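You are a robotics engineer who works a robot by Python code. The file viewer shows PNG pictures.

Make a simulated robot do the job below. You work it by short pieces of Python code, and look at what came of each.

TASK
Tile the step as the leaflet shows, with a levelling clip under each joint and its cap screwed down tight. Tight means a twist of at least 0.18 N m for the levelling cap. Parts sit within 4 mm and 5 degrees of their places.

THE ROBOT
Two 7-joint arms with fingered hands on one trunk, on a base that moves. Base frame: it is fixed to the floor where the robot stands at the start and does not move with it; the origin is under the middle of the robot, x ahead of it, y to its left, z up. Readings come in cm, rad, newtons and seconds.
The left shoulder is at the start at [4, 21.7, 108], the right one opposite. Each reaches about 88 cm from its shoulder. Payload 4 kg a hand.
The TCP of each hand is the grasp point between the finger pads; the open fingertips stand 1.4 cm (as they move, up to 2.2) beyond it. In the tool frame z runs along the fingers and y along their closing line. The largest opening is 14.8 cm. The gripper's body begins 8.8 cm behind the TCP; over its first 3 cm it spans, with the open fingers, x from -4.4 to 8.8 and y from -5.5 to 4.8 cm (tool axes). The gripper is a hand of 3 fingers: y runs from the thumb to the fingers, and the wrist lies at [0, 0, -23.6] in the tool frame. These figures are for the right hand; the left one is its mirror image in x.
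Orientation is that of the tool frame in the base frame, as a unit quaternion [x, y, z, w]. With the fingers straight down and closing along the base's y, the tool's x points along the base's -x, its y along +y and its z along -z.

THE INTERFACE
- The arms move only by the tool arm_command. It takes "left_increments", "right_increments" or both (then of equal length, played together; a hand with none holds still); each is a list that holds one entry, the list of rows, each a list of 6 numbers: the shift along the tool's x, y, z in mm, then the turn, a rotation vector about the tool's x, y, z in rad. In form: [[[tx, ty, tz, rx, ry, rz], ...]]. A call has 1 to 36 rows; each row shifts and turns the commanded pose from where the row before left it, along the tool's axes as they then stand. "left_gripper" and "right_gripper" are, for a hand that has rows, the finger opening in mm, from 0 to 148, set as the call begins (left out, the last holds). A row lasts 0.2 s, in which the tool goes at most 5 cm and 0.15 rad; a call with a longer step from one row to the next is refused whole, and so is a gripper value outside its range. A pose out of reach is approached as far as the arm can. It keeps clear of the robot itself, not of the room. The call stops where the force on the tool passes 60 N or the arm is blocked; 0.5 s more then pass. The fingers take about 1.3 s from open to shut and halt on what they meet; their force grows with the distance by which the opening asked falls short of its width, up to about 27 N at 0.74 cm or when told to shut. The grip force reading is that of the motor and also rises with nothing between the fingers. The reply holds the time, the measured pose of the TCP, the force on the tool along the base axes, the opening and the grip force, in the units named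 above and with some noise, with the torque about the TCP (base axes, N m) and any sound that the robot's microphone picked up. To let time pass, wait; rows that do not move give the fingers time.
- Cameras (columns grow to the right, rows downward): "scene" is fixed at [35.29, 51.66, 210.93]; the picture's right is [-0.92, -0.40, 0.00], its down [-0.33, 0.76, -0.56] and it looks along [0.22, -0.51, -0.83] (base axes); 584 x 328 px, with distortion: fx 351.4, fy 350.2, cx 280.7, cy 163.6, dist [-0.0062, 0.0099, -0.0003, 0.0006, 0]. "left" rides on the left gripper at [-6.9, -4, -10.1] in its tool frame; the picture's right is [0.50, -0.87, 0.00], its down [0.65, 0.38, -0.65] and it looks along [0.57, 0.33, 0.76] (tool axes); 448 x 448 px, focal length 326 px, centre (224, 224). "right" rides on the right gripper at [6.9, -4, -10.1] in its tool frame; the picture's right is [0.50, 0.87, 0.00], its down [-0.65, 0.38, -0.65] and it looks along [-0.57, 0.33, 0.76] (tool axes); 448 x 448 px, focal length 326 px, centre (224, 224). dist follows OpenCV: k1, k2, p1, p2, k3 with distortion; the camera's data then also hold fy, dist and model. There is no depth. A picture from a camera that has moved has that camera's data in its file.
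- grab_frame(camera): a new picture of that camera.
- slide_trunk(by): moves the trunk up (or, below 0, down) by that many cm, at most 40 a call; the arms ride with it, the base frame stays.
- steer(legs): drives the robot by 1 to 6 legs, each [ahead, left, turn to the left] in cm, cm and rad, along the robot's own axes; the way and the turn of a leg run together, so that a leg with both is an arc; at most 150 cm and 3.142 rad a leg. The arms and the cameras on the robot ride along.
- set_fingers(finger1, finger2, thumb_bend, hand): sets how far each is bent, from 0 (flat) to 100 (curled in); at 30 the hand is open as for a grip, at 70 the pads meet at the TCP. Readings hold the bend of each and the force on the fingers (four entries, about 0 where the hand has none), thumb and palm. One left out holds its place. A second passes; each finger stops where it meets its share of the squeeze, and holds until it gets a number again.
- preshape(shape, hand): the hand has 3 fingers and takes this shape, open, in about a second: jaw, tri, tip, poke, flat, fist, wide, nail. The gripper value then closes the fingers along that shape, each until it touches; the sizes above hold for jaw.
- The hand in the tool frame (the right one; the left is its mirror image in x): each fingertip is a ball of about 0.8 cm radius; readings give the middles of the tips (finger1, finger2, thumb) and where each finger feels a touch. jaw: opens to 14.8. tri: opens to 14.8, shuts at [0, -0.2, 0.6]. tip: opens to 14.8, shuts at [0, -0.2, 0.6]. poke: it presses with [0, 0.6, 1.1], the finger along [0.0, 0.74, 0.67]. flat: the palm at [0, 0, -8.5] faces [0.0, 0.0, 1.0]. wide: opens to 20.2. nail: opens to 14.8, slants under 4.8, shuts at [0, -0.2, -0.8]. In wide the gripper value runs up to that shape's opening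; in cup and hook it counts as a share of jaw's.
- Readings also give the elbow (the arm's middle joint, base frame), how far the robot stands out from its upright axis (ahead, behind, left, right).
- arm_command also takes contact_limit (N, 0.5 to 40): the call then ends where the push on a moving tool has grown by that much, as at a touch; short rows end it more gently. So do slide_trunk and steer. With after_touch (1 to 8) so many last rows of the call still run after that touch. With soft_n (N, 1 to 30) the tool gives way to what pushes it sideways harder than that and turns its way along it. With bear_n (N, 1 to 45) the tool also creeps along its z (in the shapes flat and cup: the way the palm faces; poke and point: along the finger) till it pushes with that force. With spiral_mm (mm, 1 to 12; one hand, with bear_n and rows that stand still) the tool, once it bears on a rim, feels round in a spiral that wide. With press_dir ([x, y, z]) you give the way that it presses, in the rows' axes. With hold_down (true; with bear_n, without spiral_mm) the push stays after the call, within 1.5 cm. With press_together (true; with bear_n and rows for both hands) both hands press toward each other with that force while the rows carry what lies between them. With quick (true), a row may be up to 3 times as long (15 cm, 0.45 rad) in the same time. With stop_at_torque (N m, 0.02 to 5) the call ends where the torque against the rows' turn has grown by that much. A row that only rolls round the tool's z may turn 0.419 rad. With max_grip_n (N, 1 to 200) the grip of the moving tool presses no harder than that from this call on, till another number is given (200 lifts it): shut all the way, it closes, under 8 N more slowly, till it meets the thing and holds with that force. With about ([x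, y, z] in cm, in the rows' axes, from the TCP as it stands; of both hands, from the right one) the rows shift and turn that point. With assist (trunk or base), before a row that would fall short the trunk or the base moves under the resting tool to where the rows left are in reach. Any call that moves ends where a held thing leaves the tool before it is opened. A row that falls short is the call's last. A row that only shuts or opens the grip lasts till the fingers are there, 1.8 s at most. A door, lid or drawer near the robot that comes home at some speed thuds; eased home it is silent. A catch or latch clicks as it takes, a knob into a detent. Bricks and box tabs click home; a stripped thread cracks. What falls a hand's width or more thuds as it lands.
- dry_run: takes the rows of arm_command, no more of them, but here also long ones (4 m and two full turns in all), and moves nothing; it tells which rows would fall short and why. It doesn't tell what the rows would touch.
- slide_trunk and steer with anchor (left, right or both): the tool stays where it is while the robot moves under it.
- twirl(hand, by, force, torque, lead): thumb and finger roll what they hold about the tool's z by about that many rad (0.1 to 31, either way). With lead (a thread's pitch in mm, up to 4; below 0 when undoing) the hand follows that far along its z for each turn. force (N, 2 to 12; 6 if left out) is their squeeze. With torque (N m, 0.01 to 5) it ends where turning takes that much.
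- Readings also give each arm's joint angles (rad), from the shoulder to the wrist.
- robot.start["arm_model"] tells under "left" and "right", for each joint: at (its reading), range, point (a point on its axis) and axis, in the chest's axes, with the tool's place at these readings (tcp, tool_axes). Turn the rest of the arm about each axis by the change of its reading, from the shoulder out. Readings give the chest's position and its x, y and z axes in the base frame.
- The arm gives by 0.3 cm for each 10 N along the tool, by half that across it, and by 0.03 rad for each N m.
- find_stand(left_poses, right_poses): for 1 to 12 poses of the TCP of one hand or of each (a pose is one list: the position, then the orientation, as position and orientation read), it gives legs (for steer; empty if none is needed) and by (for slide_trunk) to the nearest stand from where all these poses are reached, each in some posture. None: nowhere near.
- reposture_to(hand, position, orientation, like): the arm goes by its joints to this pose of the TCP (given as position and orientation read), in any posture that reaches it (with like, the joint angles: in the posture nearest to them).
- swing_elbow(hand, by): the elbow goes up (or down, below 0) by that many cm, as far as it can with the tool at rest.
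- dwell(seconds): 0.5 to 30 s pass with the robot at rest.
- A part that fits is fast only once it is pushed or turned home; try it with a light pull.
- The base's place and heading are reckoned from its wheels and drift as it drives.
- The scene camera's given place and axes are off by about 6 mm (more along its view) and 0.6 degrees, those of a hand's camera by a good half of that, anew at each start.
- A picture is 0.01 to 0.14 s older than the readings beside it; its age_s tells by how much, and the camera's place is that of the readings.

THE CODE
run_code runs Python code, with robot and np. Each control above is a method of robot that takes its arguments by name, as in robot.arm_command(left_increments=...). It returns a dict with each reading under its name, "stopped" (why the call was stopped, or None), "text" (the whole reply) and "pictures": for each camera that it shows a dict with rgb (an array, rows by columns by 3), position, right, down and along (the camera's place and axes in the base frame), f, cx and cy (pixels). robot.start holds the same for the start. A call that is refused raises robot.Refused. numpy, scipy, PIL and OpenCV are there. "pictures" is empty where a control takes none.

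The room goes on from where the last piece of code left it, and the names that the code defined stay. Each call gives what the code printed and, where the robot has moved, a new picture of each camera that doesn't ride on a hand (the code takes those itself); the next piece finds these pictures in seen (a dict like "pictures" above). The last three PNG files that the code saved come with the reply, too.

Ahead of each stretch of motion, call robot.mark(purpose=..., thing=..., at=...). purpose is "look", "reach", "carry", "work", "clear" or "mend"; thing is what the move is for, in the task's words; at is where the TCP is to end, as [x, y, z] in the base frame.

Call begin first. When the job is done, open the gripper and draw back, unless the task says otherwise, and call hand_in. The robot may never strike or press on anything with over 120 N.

Request:
begin()

```text
The code runs in /workdir/runs/start0.
t: 0.0
left_position: [50.86, 1.6, 114.94]
left_orientation: [-0.001, 1.0, -0.001, 0.0]
left_wrist_force: [-0.3, -1.3, 0.0]
left_moment: [0.01, -0.02, 0.01]
left_finger_gap: 14.78
left_grip_force: 0.1
left_shape: jaw
left_bend: [30.0, 30.0, 30.0]
left_finger forces: [0.0, 0.0, 0.0, 0.0, 0.0, 0.0]
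left_fingertips: [[-7.08, 4.16, 0.57], [7.07, 4.12, 0.57], [-0.02, -8.22, 0.54]]
left_joint angles: [2.248, 0.084, -1.785, 1.028, -1.728, 2.257, -1.438]
left_elbow: [33.09, 21.43, 130.41]
right_position: [38.52, -35.17, 114.71]
right_orientation: [0.001, 1.0, 0.001, 0.0]
right_wrist_force: [0.2, -0.4, -0.5]
right_moment: [-0.02, 0.0, -0.01]
right_finger_gap: 14.81
right_grip_force: 0.1
right_shape: jaw
right_bend: [30.0, 30.0, 30.0]
right_finger forces: [0.1, 0.1, 0.1, 0.0, 0.1, 0.0]
right_fingertips: [[7.1, 4.16, 0.63], [-7.04, 4.06, 0.59], [-0.01, -8.28, 0.62]]
right_joint angles: [-0.152, 2.51, 0.326, 1.682, -1.229, 1.845, 1.318]
right_elbow: [11.27, -42.1, 137.55]
trunk travel left (down, up): [-25.0, 25.6]
robot x, y, heading: [0.33, -0.11, -0.002]
stands out: [60.2, 27.6, 29.2, 50.2]
chest position: [0.14, -0.0, 108.05]
chest axes: [[1.0, 0.0, -0.0019], [0.0, 1.0, 0.0007], [0.0019, -0.0007, 1.0]]
at 0 s; pictures: scene
```

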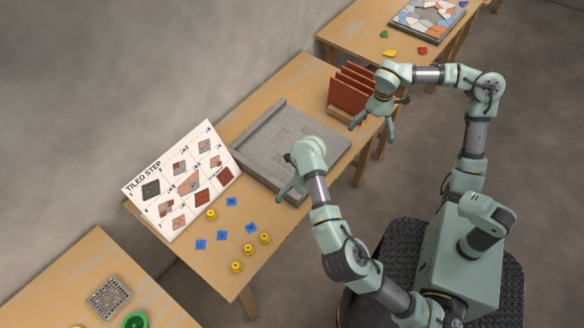

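```python
from PIL import Image
import cv2, json
print(robot.start.keys())
for c in ['scene','left','right']:
    r=robot.grab_frame(camera=c)
    p=r['pictures'][c]
    print(c,{k:v for k,v in p.items() if k!='rgb'})
    im=Image.fromarray(p['rgb'])
    im.resize((im.width*(3 if c=='scene' else 2),im.height*(3 if c=='scene' else 2)),Image.BICUBIC).save(f'{c}0.png')
print(robot.start['arm_model'])
```

```text
dict_keys(['stopped', 'text', 't', 'left_position', 'left_orientation', 'left_wrist_force', 'left_moment', 'left_finger_gap', 'left_grip_force', 'left_shape', 'left_bend', 'left_finger forces', 'left_fingertips', 'left_joint angles', 'left_elbow', 'right_position', 'right_orientation', 'right_wrist_force', 'right_moment', 'right_finger_gap', 'right_grip_force', 'right_shape', 'right_bend', 'right_finger forces', 'right_fingertips', 'right_joint angles', 'right_elbow', 'trunk travel left (down, up)', 'robot x, y, heading', 'stands out', 'chest position', 'chest axes', 'pictures', 'arm_model'])
scene {'position': array([ 35.29,  51.66, 210.93]), 'right': array([-0.9187, -0.395 ,  0.    ]), 'down': array([-0.3285,  0.7639, -0.5554]), 'along': array([ 0.2194, -0.5103, -0.8316]), 'f': 351.4, 'cx': 280.7, 'cy': 163.6, 'fy': 350.2, 'dist': array([-0.0062,  0.0099, -0.0003,  0.0006,  0.    ]), 'model': 'radial', 'age_s': 0.111}
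left {'position': array([ 57.52,  -2.59, 124.81]), 'right': array([-5.007e-01, -8.656e-01,  4.000e-04]), 'down': array([-0.6542,  0.3788,  0.6547]), 'along': array([-0.5668,  0.3276, -0.7559]), 'f': 325.6, 'cx': 224.0, 'cy': 224.0, 'age_s': 0.089}
right {'position': array([ 31.59, -39.16, 125.  ]), 'right': array([-0.4993,  0.8664,  0.0032]), 'down': array([0.6565, 0.3759, 0.654 ]), 'along': array([ 0.5655,  0.3286, -0.7565]), 'f': 325.6, 'cx': 224.0, 'cy': 224.0, 'age_s': 0.095}
{'left': {'at': [2.24816, 0.08395, -1.78512, 1.0273, -1.72857, 2.25619, -1.4378], 'range': [[-1.15192, 2.96706], [-0.40143, 2.56563], [-2.56563, 2.56563], [0.03491, 2.51327], [-2.86234, 2.86234], [-2.86234, 2.86234], [-3.00197, 3.00197]], 'point': [[3.8, 14.71, 0.03], [3.8, 21.73, 0.02], [12.29, 22.65, 6.88], [32.71, 21.88, 22.54], [39.46, 16.59, 26.34], [50.23, 1.67, 30.62], [50.24, 1.67, 25.12]], 'axis': [[0.0, -1.0, 0.0007], [-0.6282, 0.0005, 0.7781], [-0.7753, -0.0843, -0.6259], [0.5999, 0.2115, -0.7716], [-0.5699, 0.7899, -0.2266], [0.1135, 0.8586, 0.4999], [-0.0029, 0.0006, 1.0]], 'slides': [False, False, False, False, False, False, False], 'tcp': [50.29, 1.66, 7.06], 'tool_axes': [[-1.0, 0.0002, -0.0029], [0.0002, 1.0, -0.0006], [0.0029, -0.0006, -1.0]]}, 'right': {'at': [-0.15115, 2.50996, 0.32655, 1.68302, -1.22906, 1.84446, 1.31807], 'range': [[-1.15192, 2.96706], [-0.40143, 2.56563], [-2.56563, 2.56563], [0.03491, 2.51327], [-2.86234, 2.86234], [-2.86234, 2.86234], [-3.00197, 3.00197]], 'point': [[3.8, -14.57, 0.05], [3.8, -21.58, 0.05], [5.11, -28.05, 8.8], [11.08, -42.35, 29.36], [20.16, -41.15, 31.37], [38.02, -35.04, 30.55], [38.04, -35.04, 25.05]], 'axis': [[0.0, -1.0, 0.0007], [-0.9889, 0.0001, 0.1486], [0.12, -0.5899, 0.7985], [-0.2341, 0.7649, 0.6001], [0.9453, 0.3234, -0.0434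], [0.2194, 0.8382, -0.4992], [0.0043, 0.0, -1.0]], 'slides': [False, False, False, False, False, False, False], 'tcp': [38.12, -35.04, 6.99], 'tool_axes': [[-1.0, 0.001, -0.0043], [0.001, 1.0, 0.0], [0.0043, 0.0, -1.0]]}}
at 0 s; pictures: scene0.png, left0.png, right0.png
```

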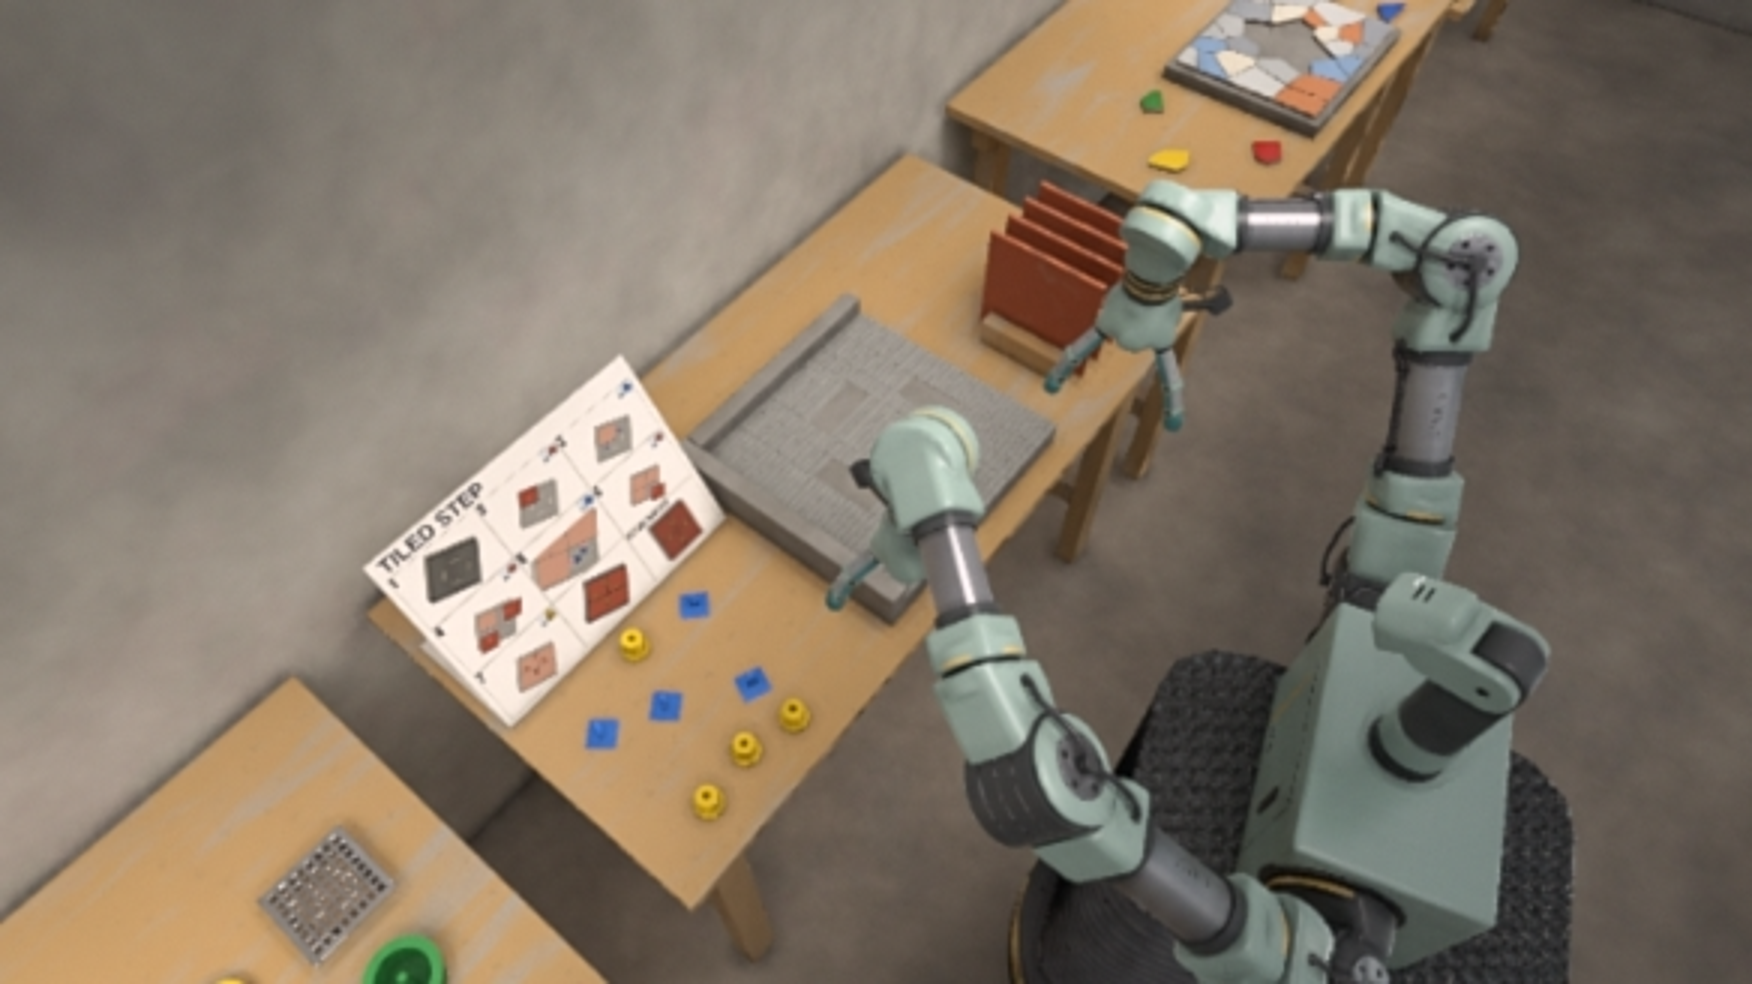

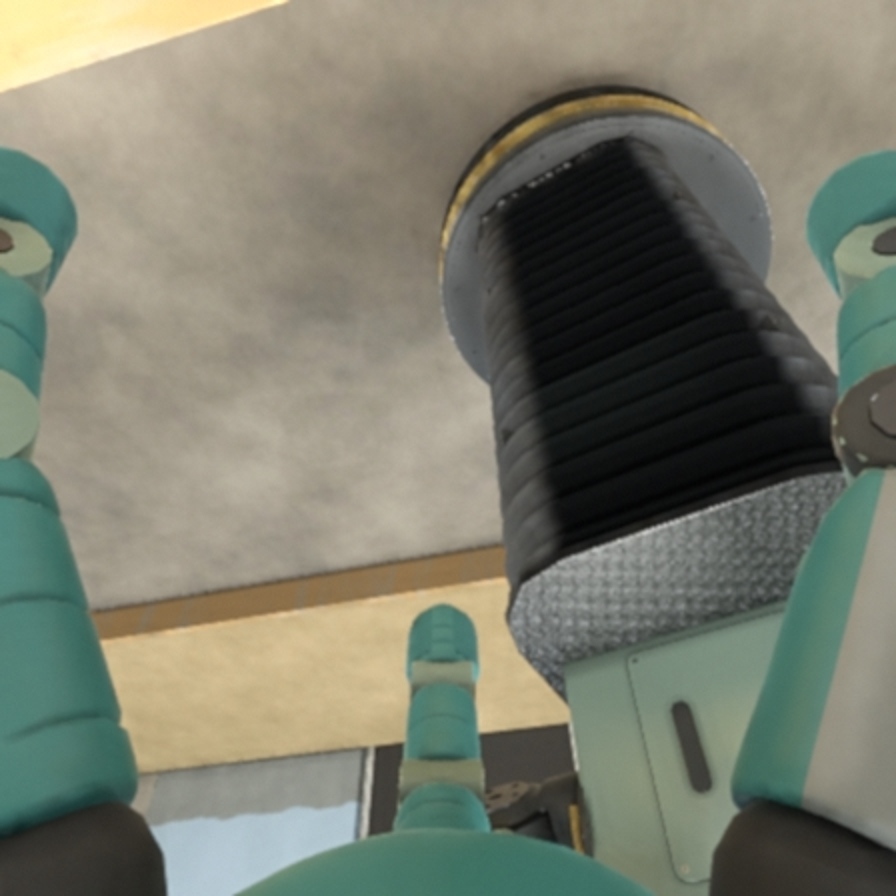

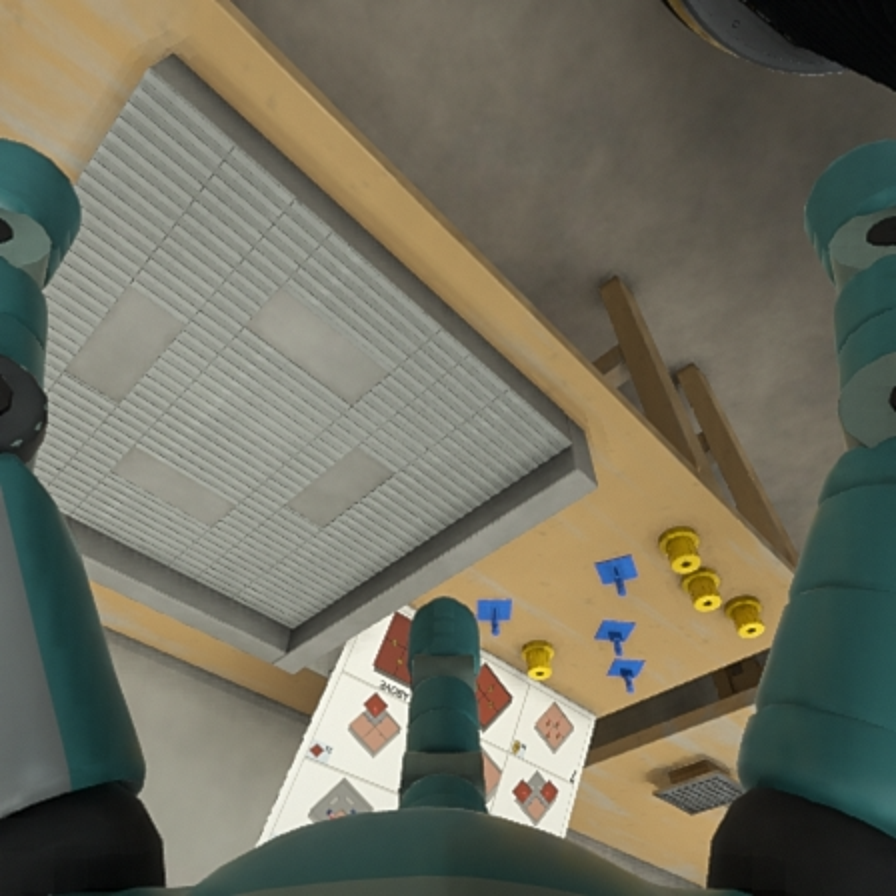

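```python
from scipy.spatial.transform import Rotation as Rot
def grab(c,n=1):
    ims=[]
    for i in range(n):
        r=robot.grab_frame(camera=c); p=r['pictures'][c]; ims.append(p['rgb'].astype(np.float32))
    p=dict(p); p['rgb']=np.clip(np.mean(ims,0),0,255).astype(np.uint8); p['f32']=np.mean(ims,0)
    return p
def ray(p,u,v):
    fy=p.get('fy',p['f'])
    if 'dist' in p:
        K=np.array([[p['f'],0,p['cx']],[0,fy,p['cy']],[0,0,1]])
        x,y=cv2.undistortPoints(np.array([[[u,v]]],float),K,np.array(p['dist']))[0,0]
    else: x,y=(u-p['cx'])/p['f'],(v-p['cy'])/fy
    d=np.array(p['along'])+x*np.array(p['right'])+y*np.array(p['down'])
    return np.array(p['position'],float),d/np.linalg.norm(d)
def onz(p,u,v,z):
    o,d=ray(p,u,v); return o+d*(z-o[2])/d[2]
def proj(p,X):
    X=np.atleast_2d(np.array(X,float))-p['position']
    c=np.stack([X@p['right'],X@p['down'],X@p['along']],1)
    x,y=c[:,0]/c[:,2],c[:,1]/c[:,2]
    if 'dist' in p:
        k1,k2,p1,p2,k3=p['dist']; r2=x*x+y*y; k=1+k1*r2+k2*r2**2+k3*r2**3
        x,y=x*k+2*p1*x*y+p2*(r2+2*x*x),y*k+p1*(r2+2*y*y)+2*p2*x*y
    return np.stack([p['cx']+p['f']*x,p['cy']+p.get('fy',p['f'])*y],1)
def tri(obs):
    A=np.zeros((3,3));b=np.zeros(3)
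    for p,u,v in obs:
        o,d=ray(p,u,v);M=np.eye(3)-np.outer(d,d);A+=M;b+=M@o
    X=np.linalg.solve(A,b)
    return X,[float(np.linalg.norm(np.cross(X-ray(p,u,v)[0],ray(p,u,v)[1]))) for p,u,v in obs]
def crop(p,u0,v0,u1,v1,s,name,grid=None):
    im=cv2.resize(p['rgb'][v0:v1,u0:u1],None,fx=s,fy=s,interpolation=cv2.INTER_CUBIC).copy()
    if grid:
        for u in range((u0//grid+1)*grid,u1,grid):
            x=int((u-u0+0.5)*s); cv2.line(im,(x,0),(x,10),(255,0,0),1); cv2.putText(im,str(u),(x-12,22),0,0.4,(255,0,0),1)
        for v in range((v0//grid+1)*grid,v1,grid):
            y=int((v-v0+0.5)*s); cv2.line(im,(0,y),(10,y),(255,0,0),1); cv2.putText(im,str(v),(12,y+4),0,0.4,(255,0,0),1)
    Image.fromarray(im).save(name)
S0=grab('scene',12); R0=grab('right',8)
src=np.float32([[364,569],[619,354],[725,517],[510,726]])/3-1/3
H=cv2.getPerspectiveTransform(np.float32([[0,0],[1200,0],[1200,900],[0,900]]),src)
Image.fromarray(cv2.warpPerspective(S0['rgb'],H,(1200,900),flags=cv2.INTER_CUBIC|cv2.WARP_INVERSE_MAP)).save('leaf.png')
crop(R0,120,250,400,448,5,'r.png',20)
```

```text
at 0 s; pictures: leaf.png, r.png
```

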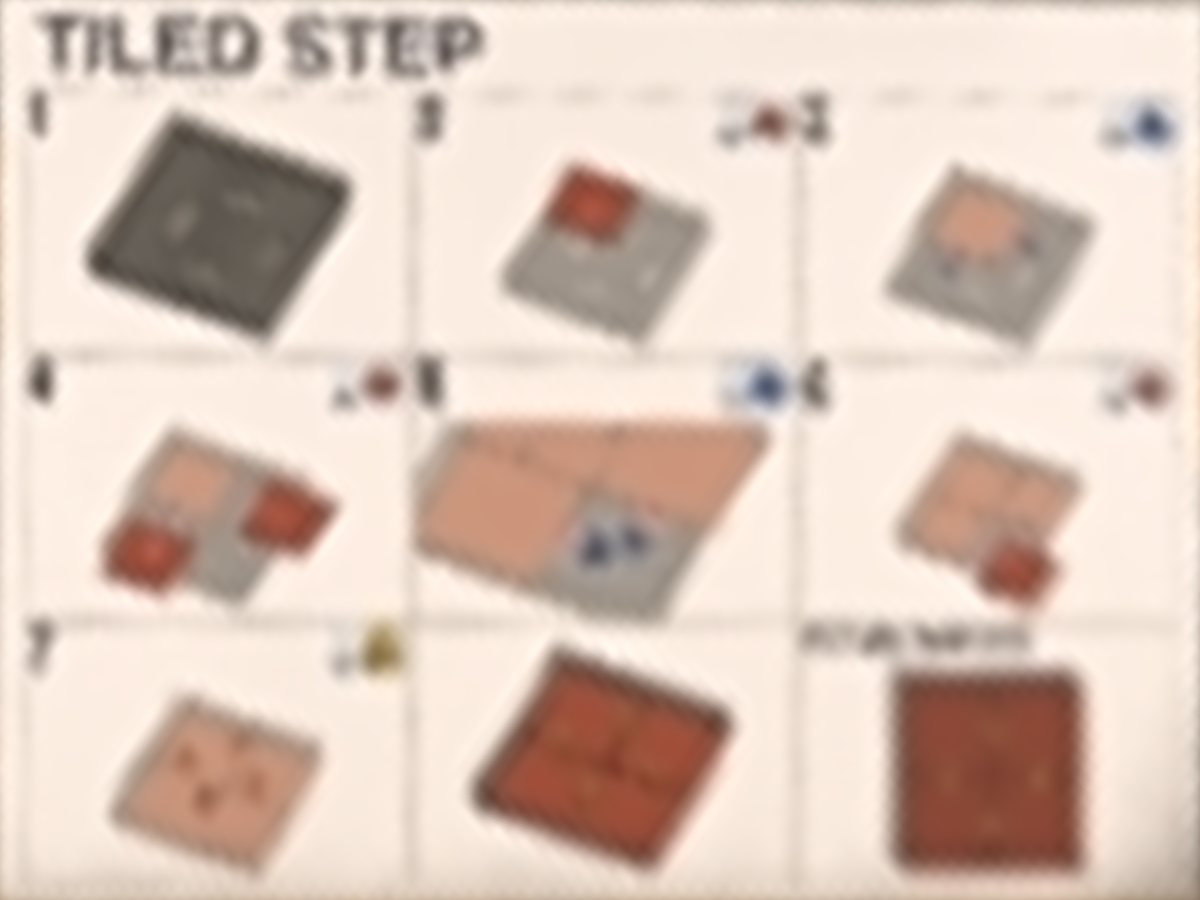

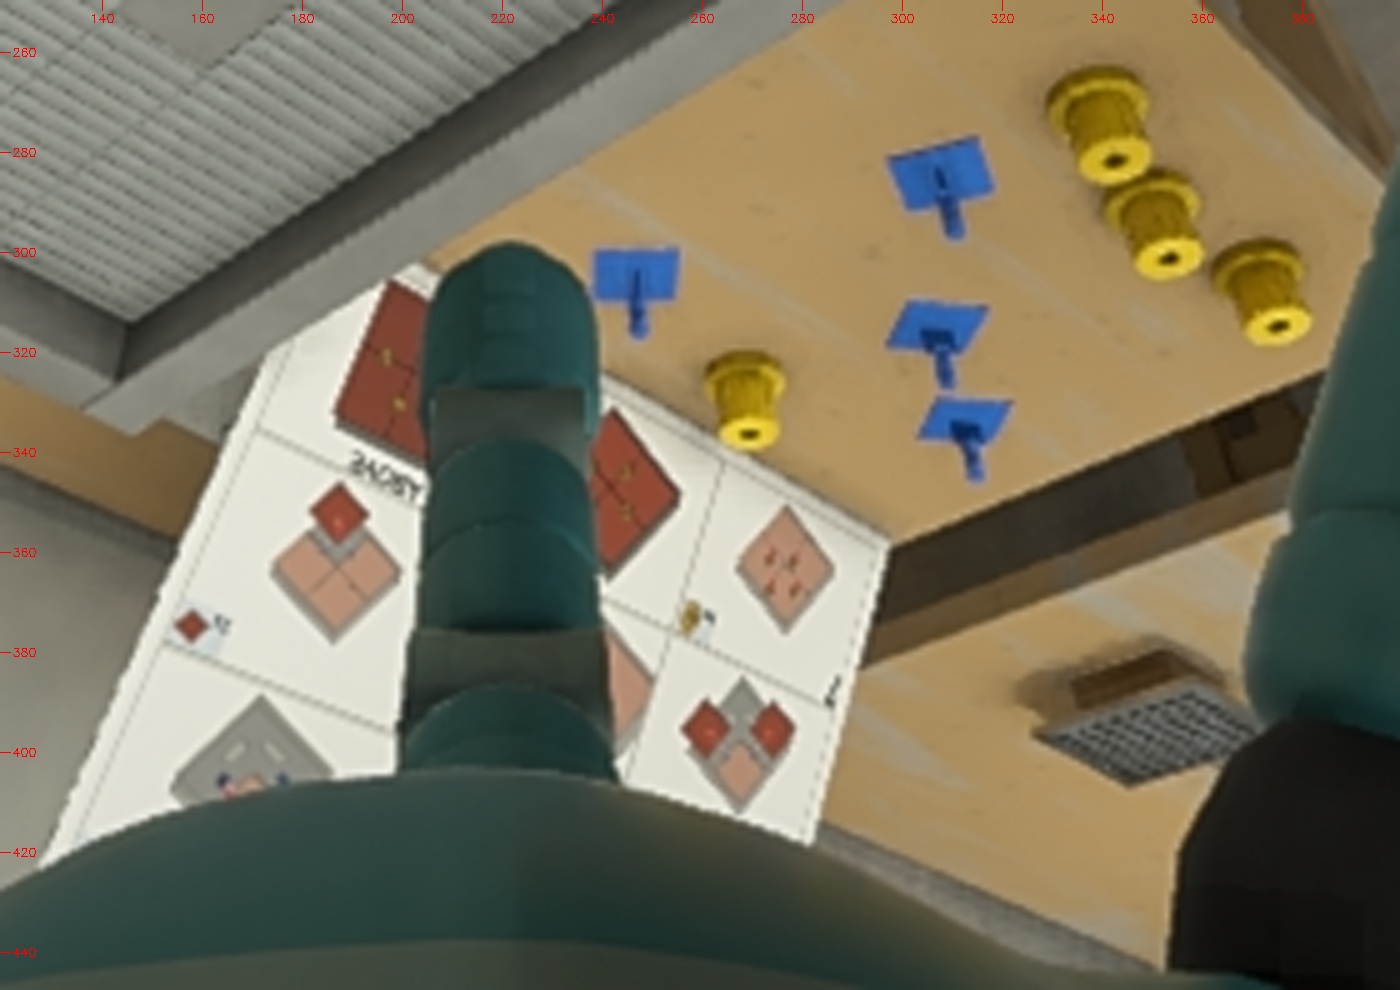

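```python
crop(S0,215,40,415,220,7,'s1.png',10)
crop(S0,180,170,320,310,9,'s2.png',10)
crop(R0,0,0,330,350,4,'r.png',20)
```

```text
at 0 s; pictures: s1.png, s2.png, r.png
```

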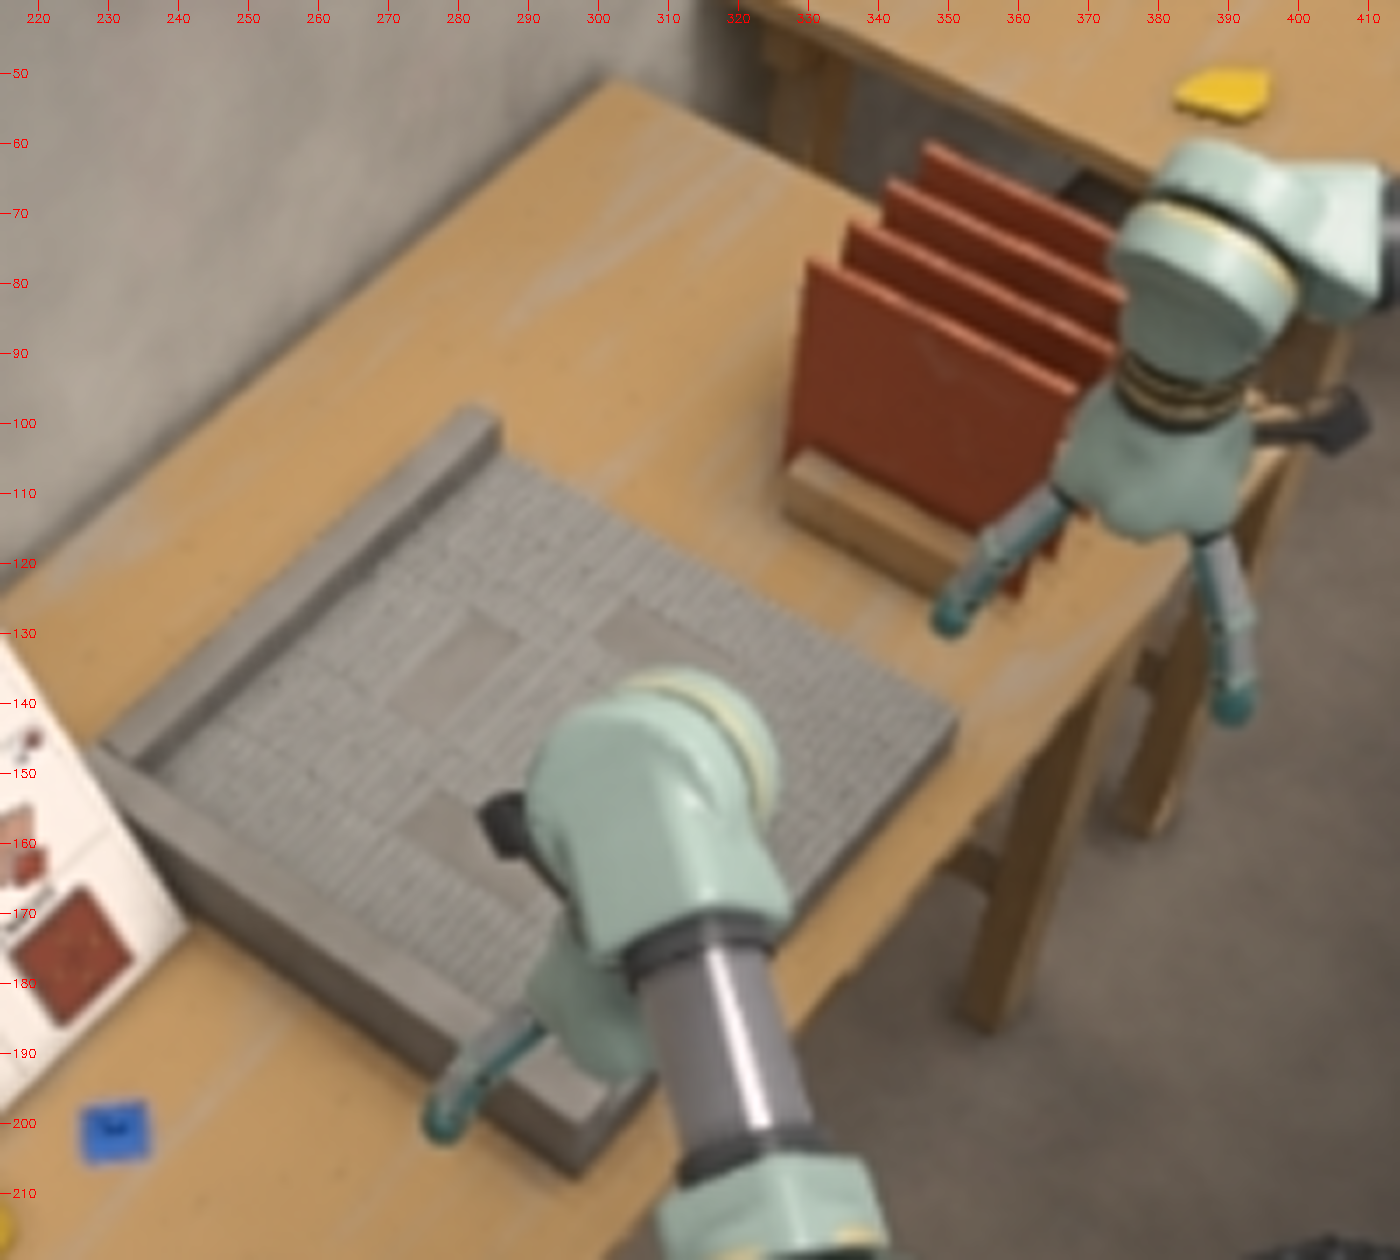

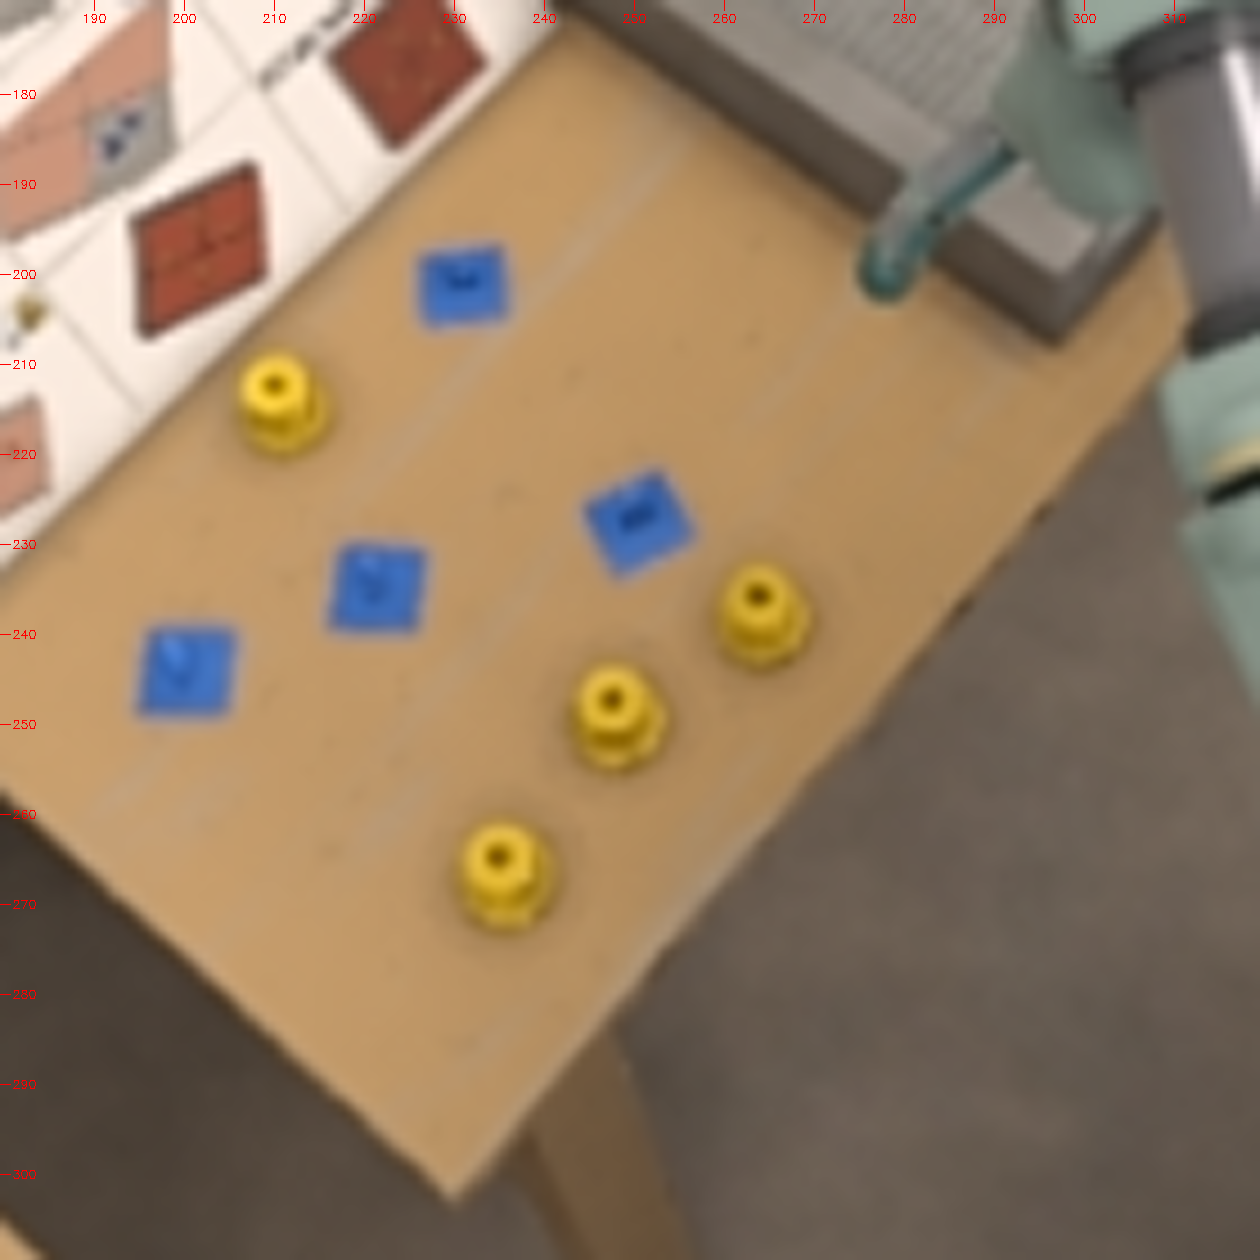

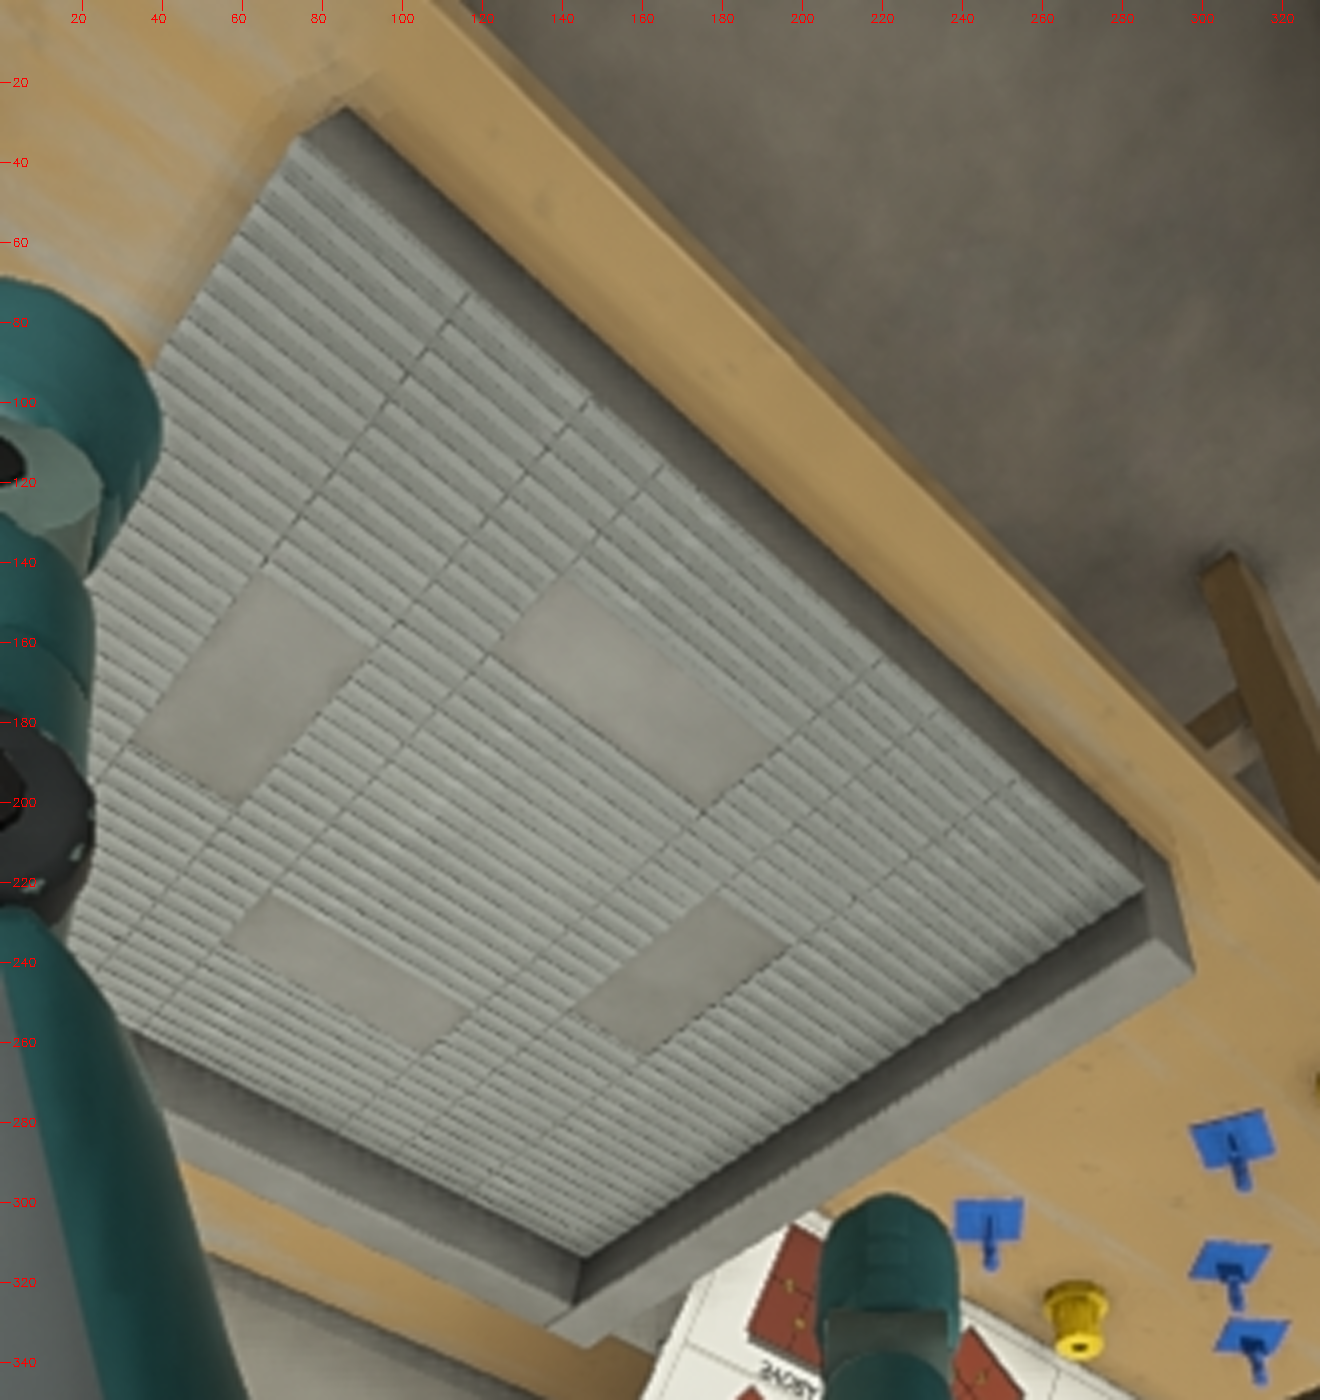

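```python
np.set_printoptions(precision=2,suppress=True)
pts={'bed near right top':((351.3,141.8),(73.8,33.5)),
'wall near left outer top':((297,200),(298,241.5)),
'wall near left inner top':((301,195.5),(288,234)),
'wall inner corner top':((234,149),(142.5,326)),
'pocket far: right-near':((289,131),(67,222.5)),
'pocket far: right-far':((282.5,126),(55,235.5)),
'pocket far: left-near':((275.5,143.5),(117.5,252)),
'pocket right: left-far':((299.5,130.5),(58,200.5)),
'pocket right: right-far':((305,125),(32,184.5)),
'pocket left far right':((277,152.5),(143,252.5)),
'clipA':((231,201.3),(246.8,304.3)),
'clipB':((250.3,227.6),(307.8,284.5)),
'clipC':((221.4,234.8),(307.3,314.5)),
'clipD':((200.2,244.2),(312.7,333.8)),
'capA':((210,212.2),(269.5,336.3)),
'capB':((263.8,235.7),(342.5,281.5)),
'capC':((247.5,247.2),(353.3,301)),
'capD':((234.8,264.7),(375,314.7)),
}
for k,(a,b) in pts.items():
    X,e=tri([(S0,*a),(R0,*b)]); print(k,X,np.round(e,2))
```

```text
bed near right top [ 44.66 -48.52  86.45] [0.88 0.88]
wall near left outer top [ 55.8  -10.94  87.86] [0.83 0.83]
wall near left inner top [ 55.12 -13.39  88.03] [0.89 0.89]
wall inner corner top [ 89.93 -23.55  88.2 ] [0.91 0.91]
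pocket far: right-near [ 72.19 -43.49  86.  ] [0.49 0.49]
pocket far: right-far [ 75.85 -44.62  86.32] [0.3 0.3]
pocket far: left-near [ 75.04 -34.6   85.73] [0.43 0.43]
pocket right: left-far [ 67.86 -45.43  86.48] [0.62 0.62]
pocket right: right-far [ 66.58 -49.12  86.81] [0.54 0.54]
pocket left far right [ 72.72 -30.63  85.65] [0.73 0.73]
clipA [81.92 -3.26 80.8 ] [0.87 0.87]
clipB [69.49  4.24 80.76] [0.94 0.94]
clipC [78.53 11.46 80.61] [0.83 0.83]
clipD [84.31 18.06 80.65] [0.95 0.95]
capA [86.27  5.69 83.92] [0.91 0.91]
capB [62.53  6.4  83.97] [0.99 0.99]
capC [66.24 12.95 83.87] [0.98 0.98]
capD [67.59 20.77 83.83] [0.99 0.99]
at 0 s; pictures: none, as the robot has not moved
```

```python
from scipy.optimize import least_squares
def adj(p,d):
    q=dict(p); R=Rot.from_rotvec(d[3:]).as_matrix()
    q['position']=np.array(p['position'])+d[:3]
    for k in ['right','down','along']: q[k]=R@np.array(p[k])
    return q
st=robot.start
def pose(r,h): return np.array(r[h+'_position'],float),Rot.from_quat(r[h+'_orientation']).as_matrix()
def tips(r,h):
    p,R=pose(r,h); return p+np.array(r[h+'_fingertips'])@R.T
tl,tr=tips(st,'left'),tips(st,'right')
print(proj(S0,tl),proj(S0,tr),proj(R0,tr))
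known=[(tl[0],(277.7,199.6)),(tr[1],(350.2,127.3)),(tr[2],(390.6,140))]
names=[k for k in pts if not k.startswith('pocket')]+['pocket right: left-far','pocket left far right']
X0=np.array([tri([(S0,*pts[k][0]),(R0,*pts[k][1])])[0] for k in names])
def res(x):
    s=adj(S0,x[:6]); r=adj(R0,x[6:12]); X=x[12:].reshape(-1,3)
    o=[x[:3]/0.6,x[3:6]/0.008,x[6:9]/0.3,x[9:12]/0.005]
    o.append((proj(s,X)-np.array([pts[k][0] for k in names])).ravel()/0.7)
    o.append((proj(r,X)-np.array([pts[k][1] for k in names])).ravel()/0.7)
    for P,uv in known: o.append((proj(s,P)[0]-uv)/0.7)
    return np.concatenate(o)
sol=least_squares(res,np.r_[np.zeros(12),X0.ravel()])
print(sol.x[:12].round(3),sol.cost)
dS=sol.x[:6]; Sa=adj(S0,dS); Ra=adj(R0,sol.x[6:12])
for k,X in zip(names,sol.x[12:].reshape(-1,3)): print(k,X)
```

```text
[[272.05 199.5 ]
 [315.14 215.77]
 [307.6  175.81]] [[385.08 140.36]
 [346.09 127.59]
 [374.41 109.85]] [[437.75  98.73]
 [223.12 312.25]
 [  6.14  96.66]]
[ 0.85  1.41  1.57 -0.02  0.02  0.06  0.89 -0.7   0.72 -0.02 -0.01  0.03] 651.3861318586071
bed near right top [ 47.39 -50.42  86.35]
wall near left outer top [ 57.18 -11.65  87.94]
wall near left inner top [ 56.61 -14.16  88.17]
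wall inner corner top [ 93.85 -22.98  87.61]
clipA [83.99 -2.75 80.16]
clipB [70.75  4.15 80.31]
clipC [79.7  11.95 79.9 ]
clipD [85.38 18.91 79.79]
capA [88.06  6.6  83.23]
capB [63.51  6.   83.68]
capC [67.05 12.81 83.4 ]
capD [68.12 20.77 83.18]
pocket right: left-far [ 72.34 -46.74  85.07]
pocket left far right [ 76.17 -30.93  84.89]
at 0 s; pictures: none, as the robot has not moved
```

```python
known=[(tl[0],(277.7,199.6)),(tr[1],(350.2,127.3)),(tr[0],(390.6,140))]
sol=least_squares(res,np.r_[np.zeros(12),X0.ravel()])
np.set_printoptions(precision=3,suppress=True)
print(sol.x[:12].round(4),sol.cost)
dS=sol.x[:6]; Sa=adj(S0,dS); Ra=adj(R0,sol.x[6:12])
for k,X in zip(names,sol.x[12:].reshape(-1,3)): print(k,X)
zt=np.mean(sol.x[12:].reshape(-1,3)[4:8,2])-0.2
print('table',zt)
for k,uv in {'near left':(230,303),'far right':(302,50.5),'far left':(123,205),'front':(328,187),'front2':(385,118),'rack bl':(326.5,112.5),'rack b2':(347,124),'tile1 bot near':(360,125)}.items(): print(k,onz(Sa,*uv,zt))
for z in (97,98,99,100):
    print(z,[onz(Sa,*uv,z)[:2] for uv in [(330.2,76.7),(368,95),(336,71.2),(341.5,65.3),(347,60.3)]])
```

```text
[ 0.3    0.424 -0.046  0.002 -0.012  0.001 -0.08   0.17  -0.176  0.002
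  0.004  0.001] 4.600572653610274
bed near right top [ 46.162 -49.34   83.778]
wall near left outer top [ 56.933 -10.253  86.989]
wall near left inner top [ 56.304 -12.754  87.129]
wall inner corner top [ 92.068 -23.241  87.159]
clipA [83.533 -2.495 79.856]
clipB [70.803  5.058 79.972]
clipC [79.879 12.369 79.879]
clipD [85.745 19.012 79.989]
capA [87.853  6.537 83.174]
capB [63.708  7.206 83.305]
capC [67.427 13.81  83.27 ]
capD [68.74  21.671 83.298]
pocket right: left-far [ 70.008 -45.875  84.407]
pocket left far right [ 74.596 -30.41   84.18 ]
table 79.72381398282077
near left [64.823 33.78  79.724]
far right [  91.8   -105.148   79.724]
far left [124.629  16.748  79.724]
front [ 48.408 -25.043  79.724]
front2 [ 35.515 -73.047  79.724]
rack bl [ 63.133 -65.404  79.724]
rack b2 [ 51.509 -62.158  79.724]
tile1 bot near [ 45.532 -63.978  79.724]
97 [array([ 65.305, -71.84 ]), array([ 45.851, -67.044]), array([ 63.999, -76.478]), array([ 62.881, -81.453]), array([ 61.534, -85.932])]
98 [array([ 65.044, -70.752]), array([ 45.761, -65.998]), array([ 63.75, -75.35]), array([ 62.641, -80.281]), array([ 61.306, -84.72 ])]
99 [array([ 64.783, -69.664]), array([ 45.671, -64.952]), array([ 63.5  , -74.221]), array([ 62.402, -79.108]), array([ 61.078, -83.509])]
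100 [array([ 64.522, -68.575]), array([ 45.581, -63.905]), array([ 63.251, -73.092]), array([ 62.162, -77.935]), array([ 60.85 , -82.297])]
at 0 s; pictures: none, as the robot has not moved
```

```python
L0=grab('left',2)
for z in (55,60,65,70,75,80):
    print(z,'L',[onz(L0,u/2,v/2,z)[:2].round(1) for u,v in [(525,578),(570,542),(840,475),(508,620),(567,662),(790,605)]])
    print('   S',[onz(Sa,u/3,v/3,z)[:2].round(1) for u,v in [(1118,775),(1160,680),(1185,652),(1260,652),(1570,830),(1240,865),(1490,920)]])
crop(S0,320,170,560,328,5,'s1.png',10)
```

```text
55 L [array([-27.,  31.]), array([-22.2,  20.6]), array([-28.3, -19.6]), array([-36.6,  39.1]), array([-55.2,  35.4]), array([-57.8,  -6.8])]
   S [array([ 20.1, -12.1]), array([ 18.1, -29.8]), array([ 15.5, -36.1]), array([  4.5, -40.8]), array([-42.1, -29.8]), array([ 0.6, -6.1]), array([-32.6, -12.2])]
60 L [array([-20.9,  28.6]), array([-16.5,  19. ]), array([-22.1, -18.4]), array([-29.8,  36.1]), array([-47.2,  32.6]), array([-49.5,  -6.5])]
   S [array([ 20.6, -10.1]), array([ 18.6, -27.1]), array([ 16.2, -33.3]), array([  5.5, -37.8]), array([-39.6, -27.2]), array([ 1.8, -4.2]), array([-30.4, -10.2])]
65 L [array([-14.9,  26.2]), array([-10.8,  17.3]), array([-16. , -17.2]), array([-23.1,  33.1]), array([-39.1,  29.9]), array([-41.3,  -6.2])]
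   S [array([21.1, -8. ]), array([ 19.2, -24.5]), array([ 16.8, -30.4]), array([  6.5, -34.8]), array([-37.1, -24.6]), array([ 2.9, -2.4]), array([-28.2,  -8.1])]
70 L [array([-8.8, 23.8]), array([-5.1, 15.7]), array([ -9.8, -16. ]), array([-16.4,  30.1]), array([-31. ,  27.2]), array([-33. ,  -5.9])]
   S [array([21.6, -6. ]), array([ 19.7, -21.9]), array([ 17.5, -27.6]), array([  7.5, -31.9]), array([-34.6, -21.9]), array([ 4. , -0.5]), array([-26.,  -6.])]
75 L [array([-2.8, 21.4]), array([ 0.7, 14. ]), array([ -3.7, -14.7]), array([-9.6, 27.1]), array([-22.9,  24.5]), array([-24.8,  -5.6])]
   S [array([22.1, -3.9]), array([ 20.3, -19.3]), array([ 18.1, -24.8]), array([  8.5, -28.9]), array([-32.2, -19.3]), array([5.1, 1.4]), array([-23.8,  -4. ])]
80 L [array([ 3.3, 19. ]), array([ 6.4, 12.3]), array([  2.4, -13.5]), array([-2.9, 24.2]), array([-14.9,  21.8]), array([-16.5,  -5.3])]
   S [array([22.6, -1.8]), array([ 20.9, -16.6]), array([ 18.8, -22. ]), array([  9.5, -25.9]), array([-29.7, -16.7]), array([6.2, 3.2]), array([-21.7,  -1.9])]
at 0 s; pictures: s1.png
```

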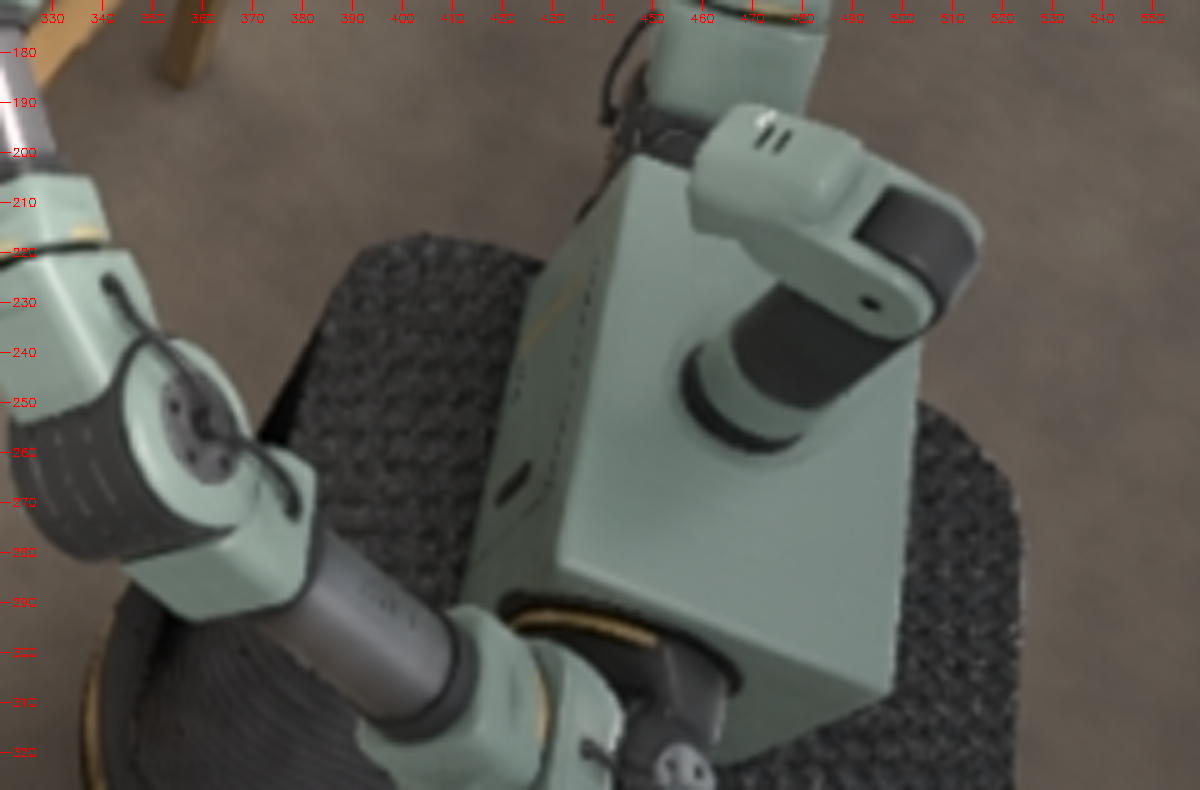

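```python
TH=np.radians(-15.8)
def Rz(a): return Rot.from_rotvec([0,0,a]).as_matrix()
def Rx(a): return Rot.from_rotvec([a,0,0]).as_matrix()
def Ry(a): return Rot.from_rotvec([0,a,0]).as_matrix()
RD=np.diag([-1.,1,-1]); rad=np.radians
def rows_from(p0,R0_,poses):
    rows=[];p,R=np.array(p0,float),R0_
    for q,Q in poses:
        rows.append(list(map(float,np.r_[R.T@(np.array(q)-p)*10,Rot.from_matrix(R.T@Q).as_rotvec()]))); p,R=np.array(q,float),Q
    return rows
def dry(h,poses,r=None):
    r=r or last
    p,R=pose(r,h)
    return robot.dry_run(**{h+'_increments':[rows_from(p,R,poses)]})
last=robot.grab_frame(camera='scene')
print([k for k in last if k not in('pictures',)])
def tilepath(a,b,rackY,lane,tilt,dz=0):
    o=np.array([a,b,dz]); Rp=Ry(-tilt)@RD
    P=[(np.array([71.5,rackY,104.]),Rp),(np.array([71.5,rackY,96.5]),Rp),(np.array([71.5,rackY,104.]),Rp)]
    Rv=Rz(np.pi/2)@Rp; piv=np.array([72,lane,84.5]); off=np.array([0,0,16.])
    P.append((np.array([70,(rackY+lane)/2,106]),Rz(np.pi/4)@Rp))
    for t in np.linspace(0,np.pi/2,7): P.append((piv+Ry(-t)@off,Ry(-t)@Rv))
    P.append((P[-1][0]-[5,0,0],P[-1][1]))
    return [(p-o,R) for p,R in P]
print((Ry(-0.4)@RD)[:,2])
for a,b,ry,lane,tilt in [(3,-15,-50,-7,20),(8,-15,-50,-7,20),(8,-15,-64,-26,20),(12,-15,-64,-26,20),(12,-10,-54,-7,20)]:
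    r=dry('right',tilepath(a,b,ry,lane,rad(tilt)),st); print((a,b,ry,lane,tilt),r['text'],'\n')
```

```text
['stopped', 'text', 'taken']
[ 0.389  0.    -0.921]
(3, -15, -50, -7, 20) right hand would fall short: row 4, 5, 6, 7, 8, 9, 10, 11, 12 (row 4: joint 1, 2 at its end (1 is at the shoulder); short by 16.9 cm and 0.611 rad; another posture of the arm reaches the last pose; with assist the robot looks for a place from which the rows are in reach)
right fingertips at the last pose, as now bent (base frame): [[50.9, 1.5, 80.5], [46.1, 14.9, 80.5], [48.5, 8.2, 92.8]] 

(8, -15, -50, -7, 20) right hand would fall short: row 4, 5, 6, 7, 8, 9, 10, 11, 12 (row 4: joint 1, 2 at its end (1 is at the shoulder); short by 5.3 cm and 0.192 rad; another posture of the arm reaches the last pose; with assist the robot looks for a place from which the rows are in reach)
right fingertips at the last pose, as now bent (base frame): [[45.9, 1.5, 80.5], [41.1, 14.9, 80.5], [43.5, 8.2, 92.8]] 

(8, -15, -64, -26, 20) right hand would fall short: row 5, 6, 9, 10, 11, 12 (row 5: joint 1, 2 at its end (1 is at the shoulder); short by 11.2 cm and 0.454 rad; another posture of the arm reaches the last pose; with assist the robot looks for a place from which the rows are in reach)
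right fingertips at the last pose, as now bent (base frame): [[45.9, -17.5, 80.5], [41.1, -4.1, 80.5], [43.5, -10.8, 92.8]] 

(12, -15, -64, -26, 20) right hand would fall short: row 5, 6, 9, 10, 11, 12 (row 5: joint 1, 2 at its end (1 is at the shoulder); short by 6.3 cm and 0.262 rad; another posture of the arm reaches the last pose; with assist the robot looks for a place from which the rows are in reach)
right fingertips at the last pose, as now bent (base frame): [[41.9, -17.5, 80.5], [37.1, -4.1, 80.5], [39.5, -10.8, 92.8]] 

(12, -10, -54, -7, 20) right hand would fall short: row 5, 6, 7, 8, 9, 10, 11, 12 (row 5: joint 1, 2 at its end (1 is at the shoulder); short by 17.8 cm and 0.576 rad; the last pose is in reach with the trunk moved by -5.0 cm; with assist the robot looks for a place from which the rows are in reach)
right fingertips at the last pose, as now bent (base frame): [[41.9, -3.5, 80.5], [37.1, 9.9, 80.5], [39.5, 3.2, 92.8]]
at 0 s; pictures: scene
```

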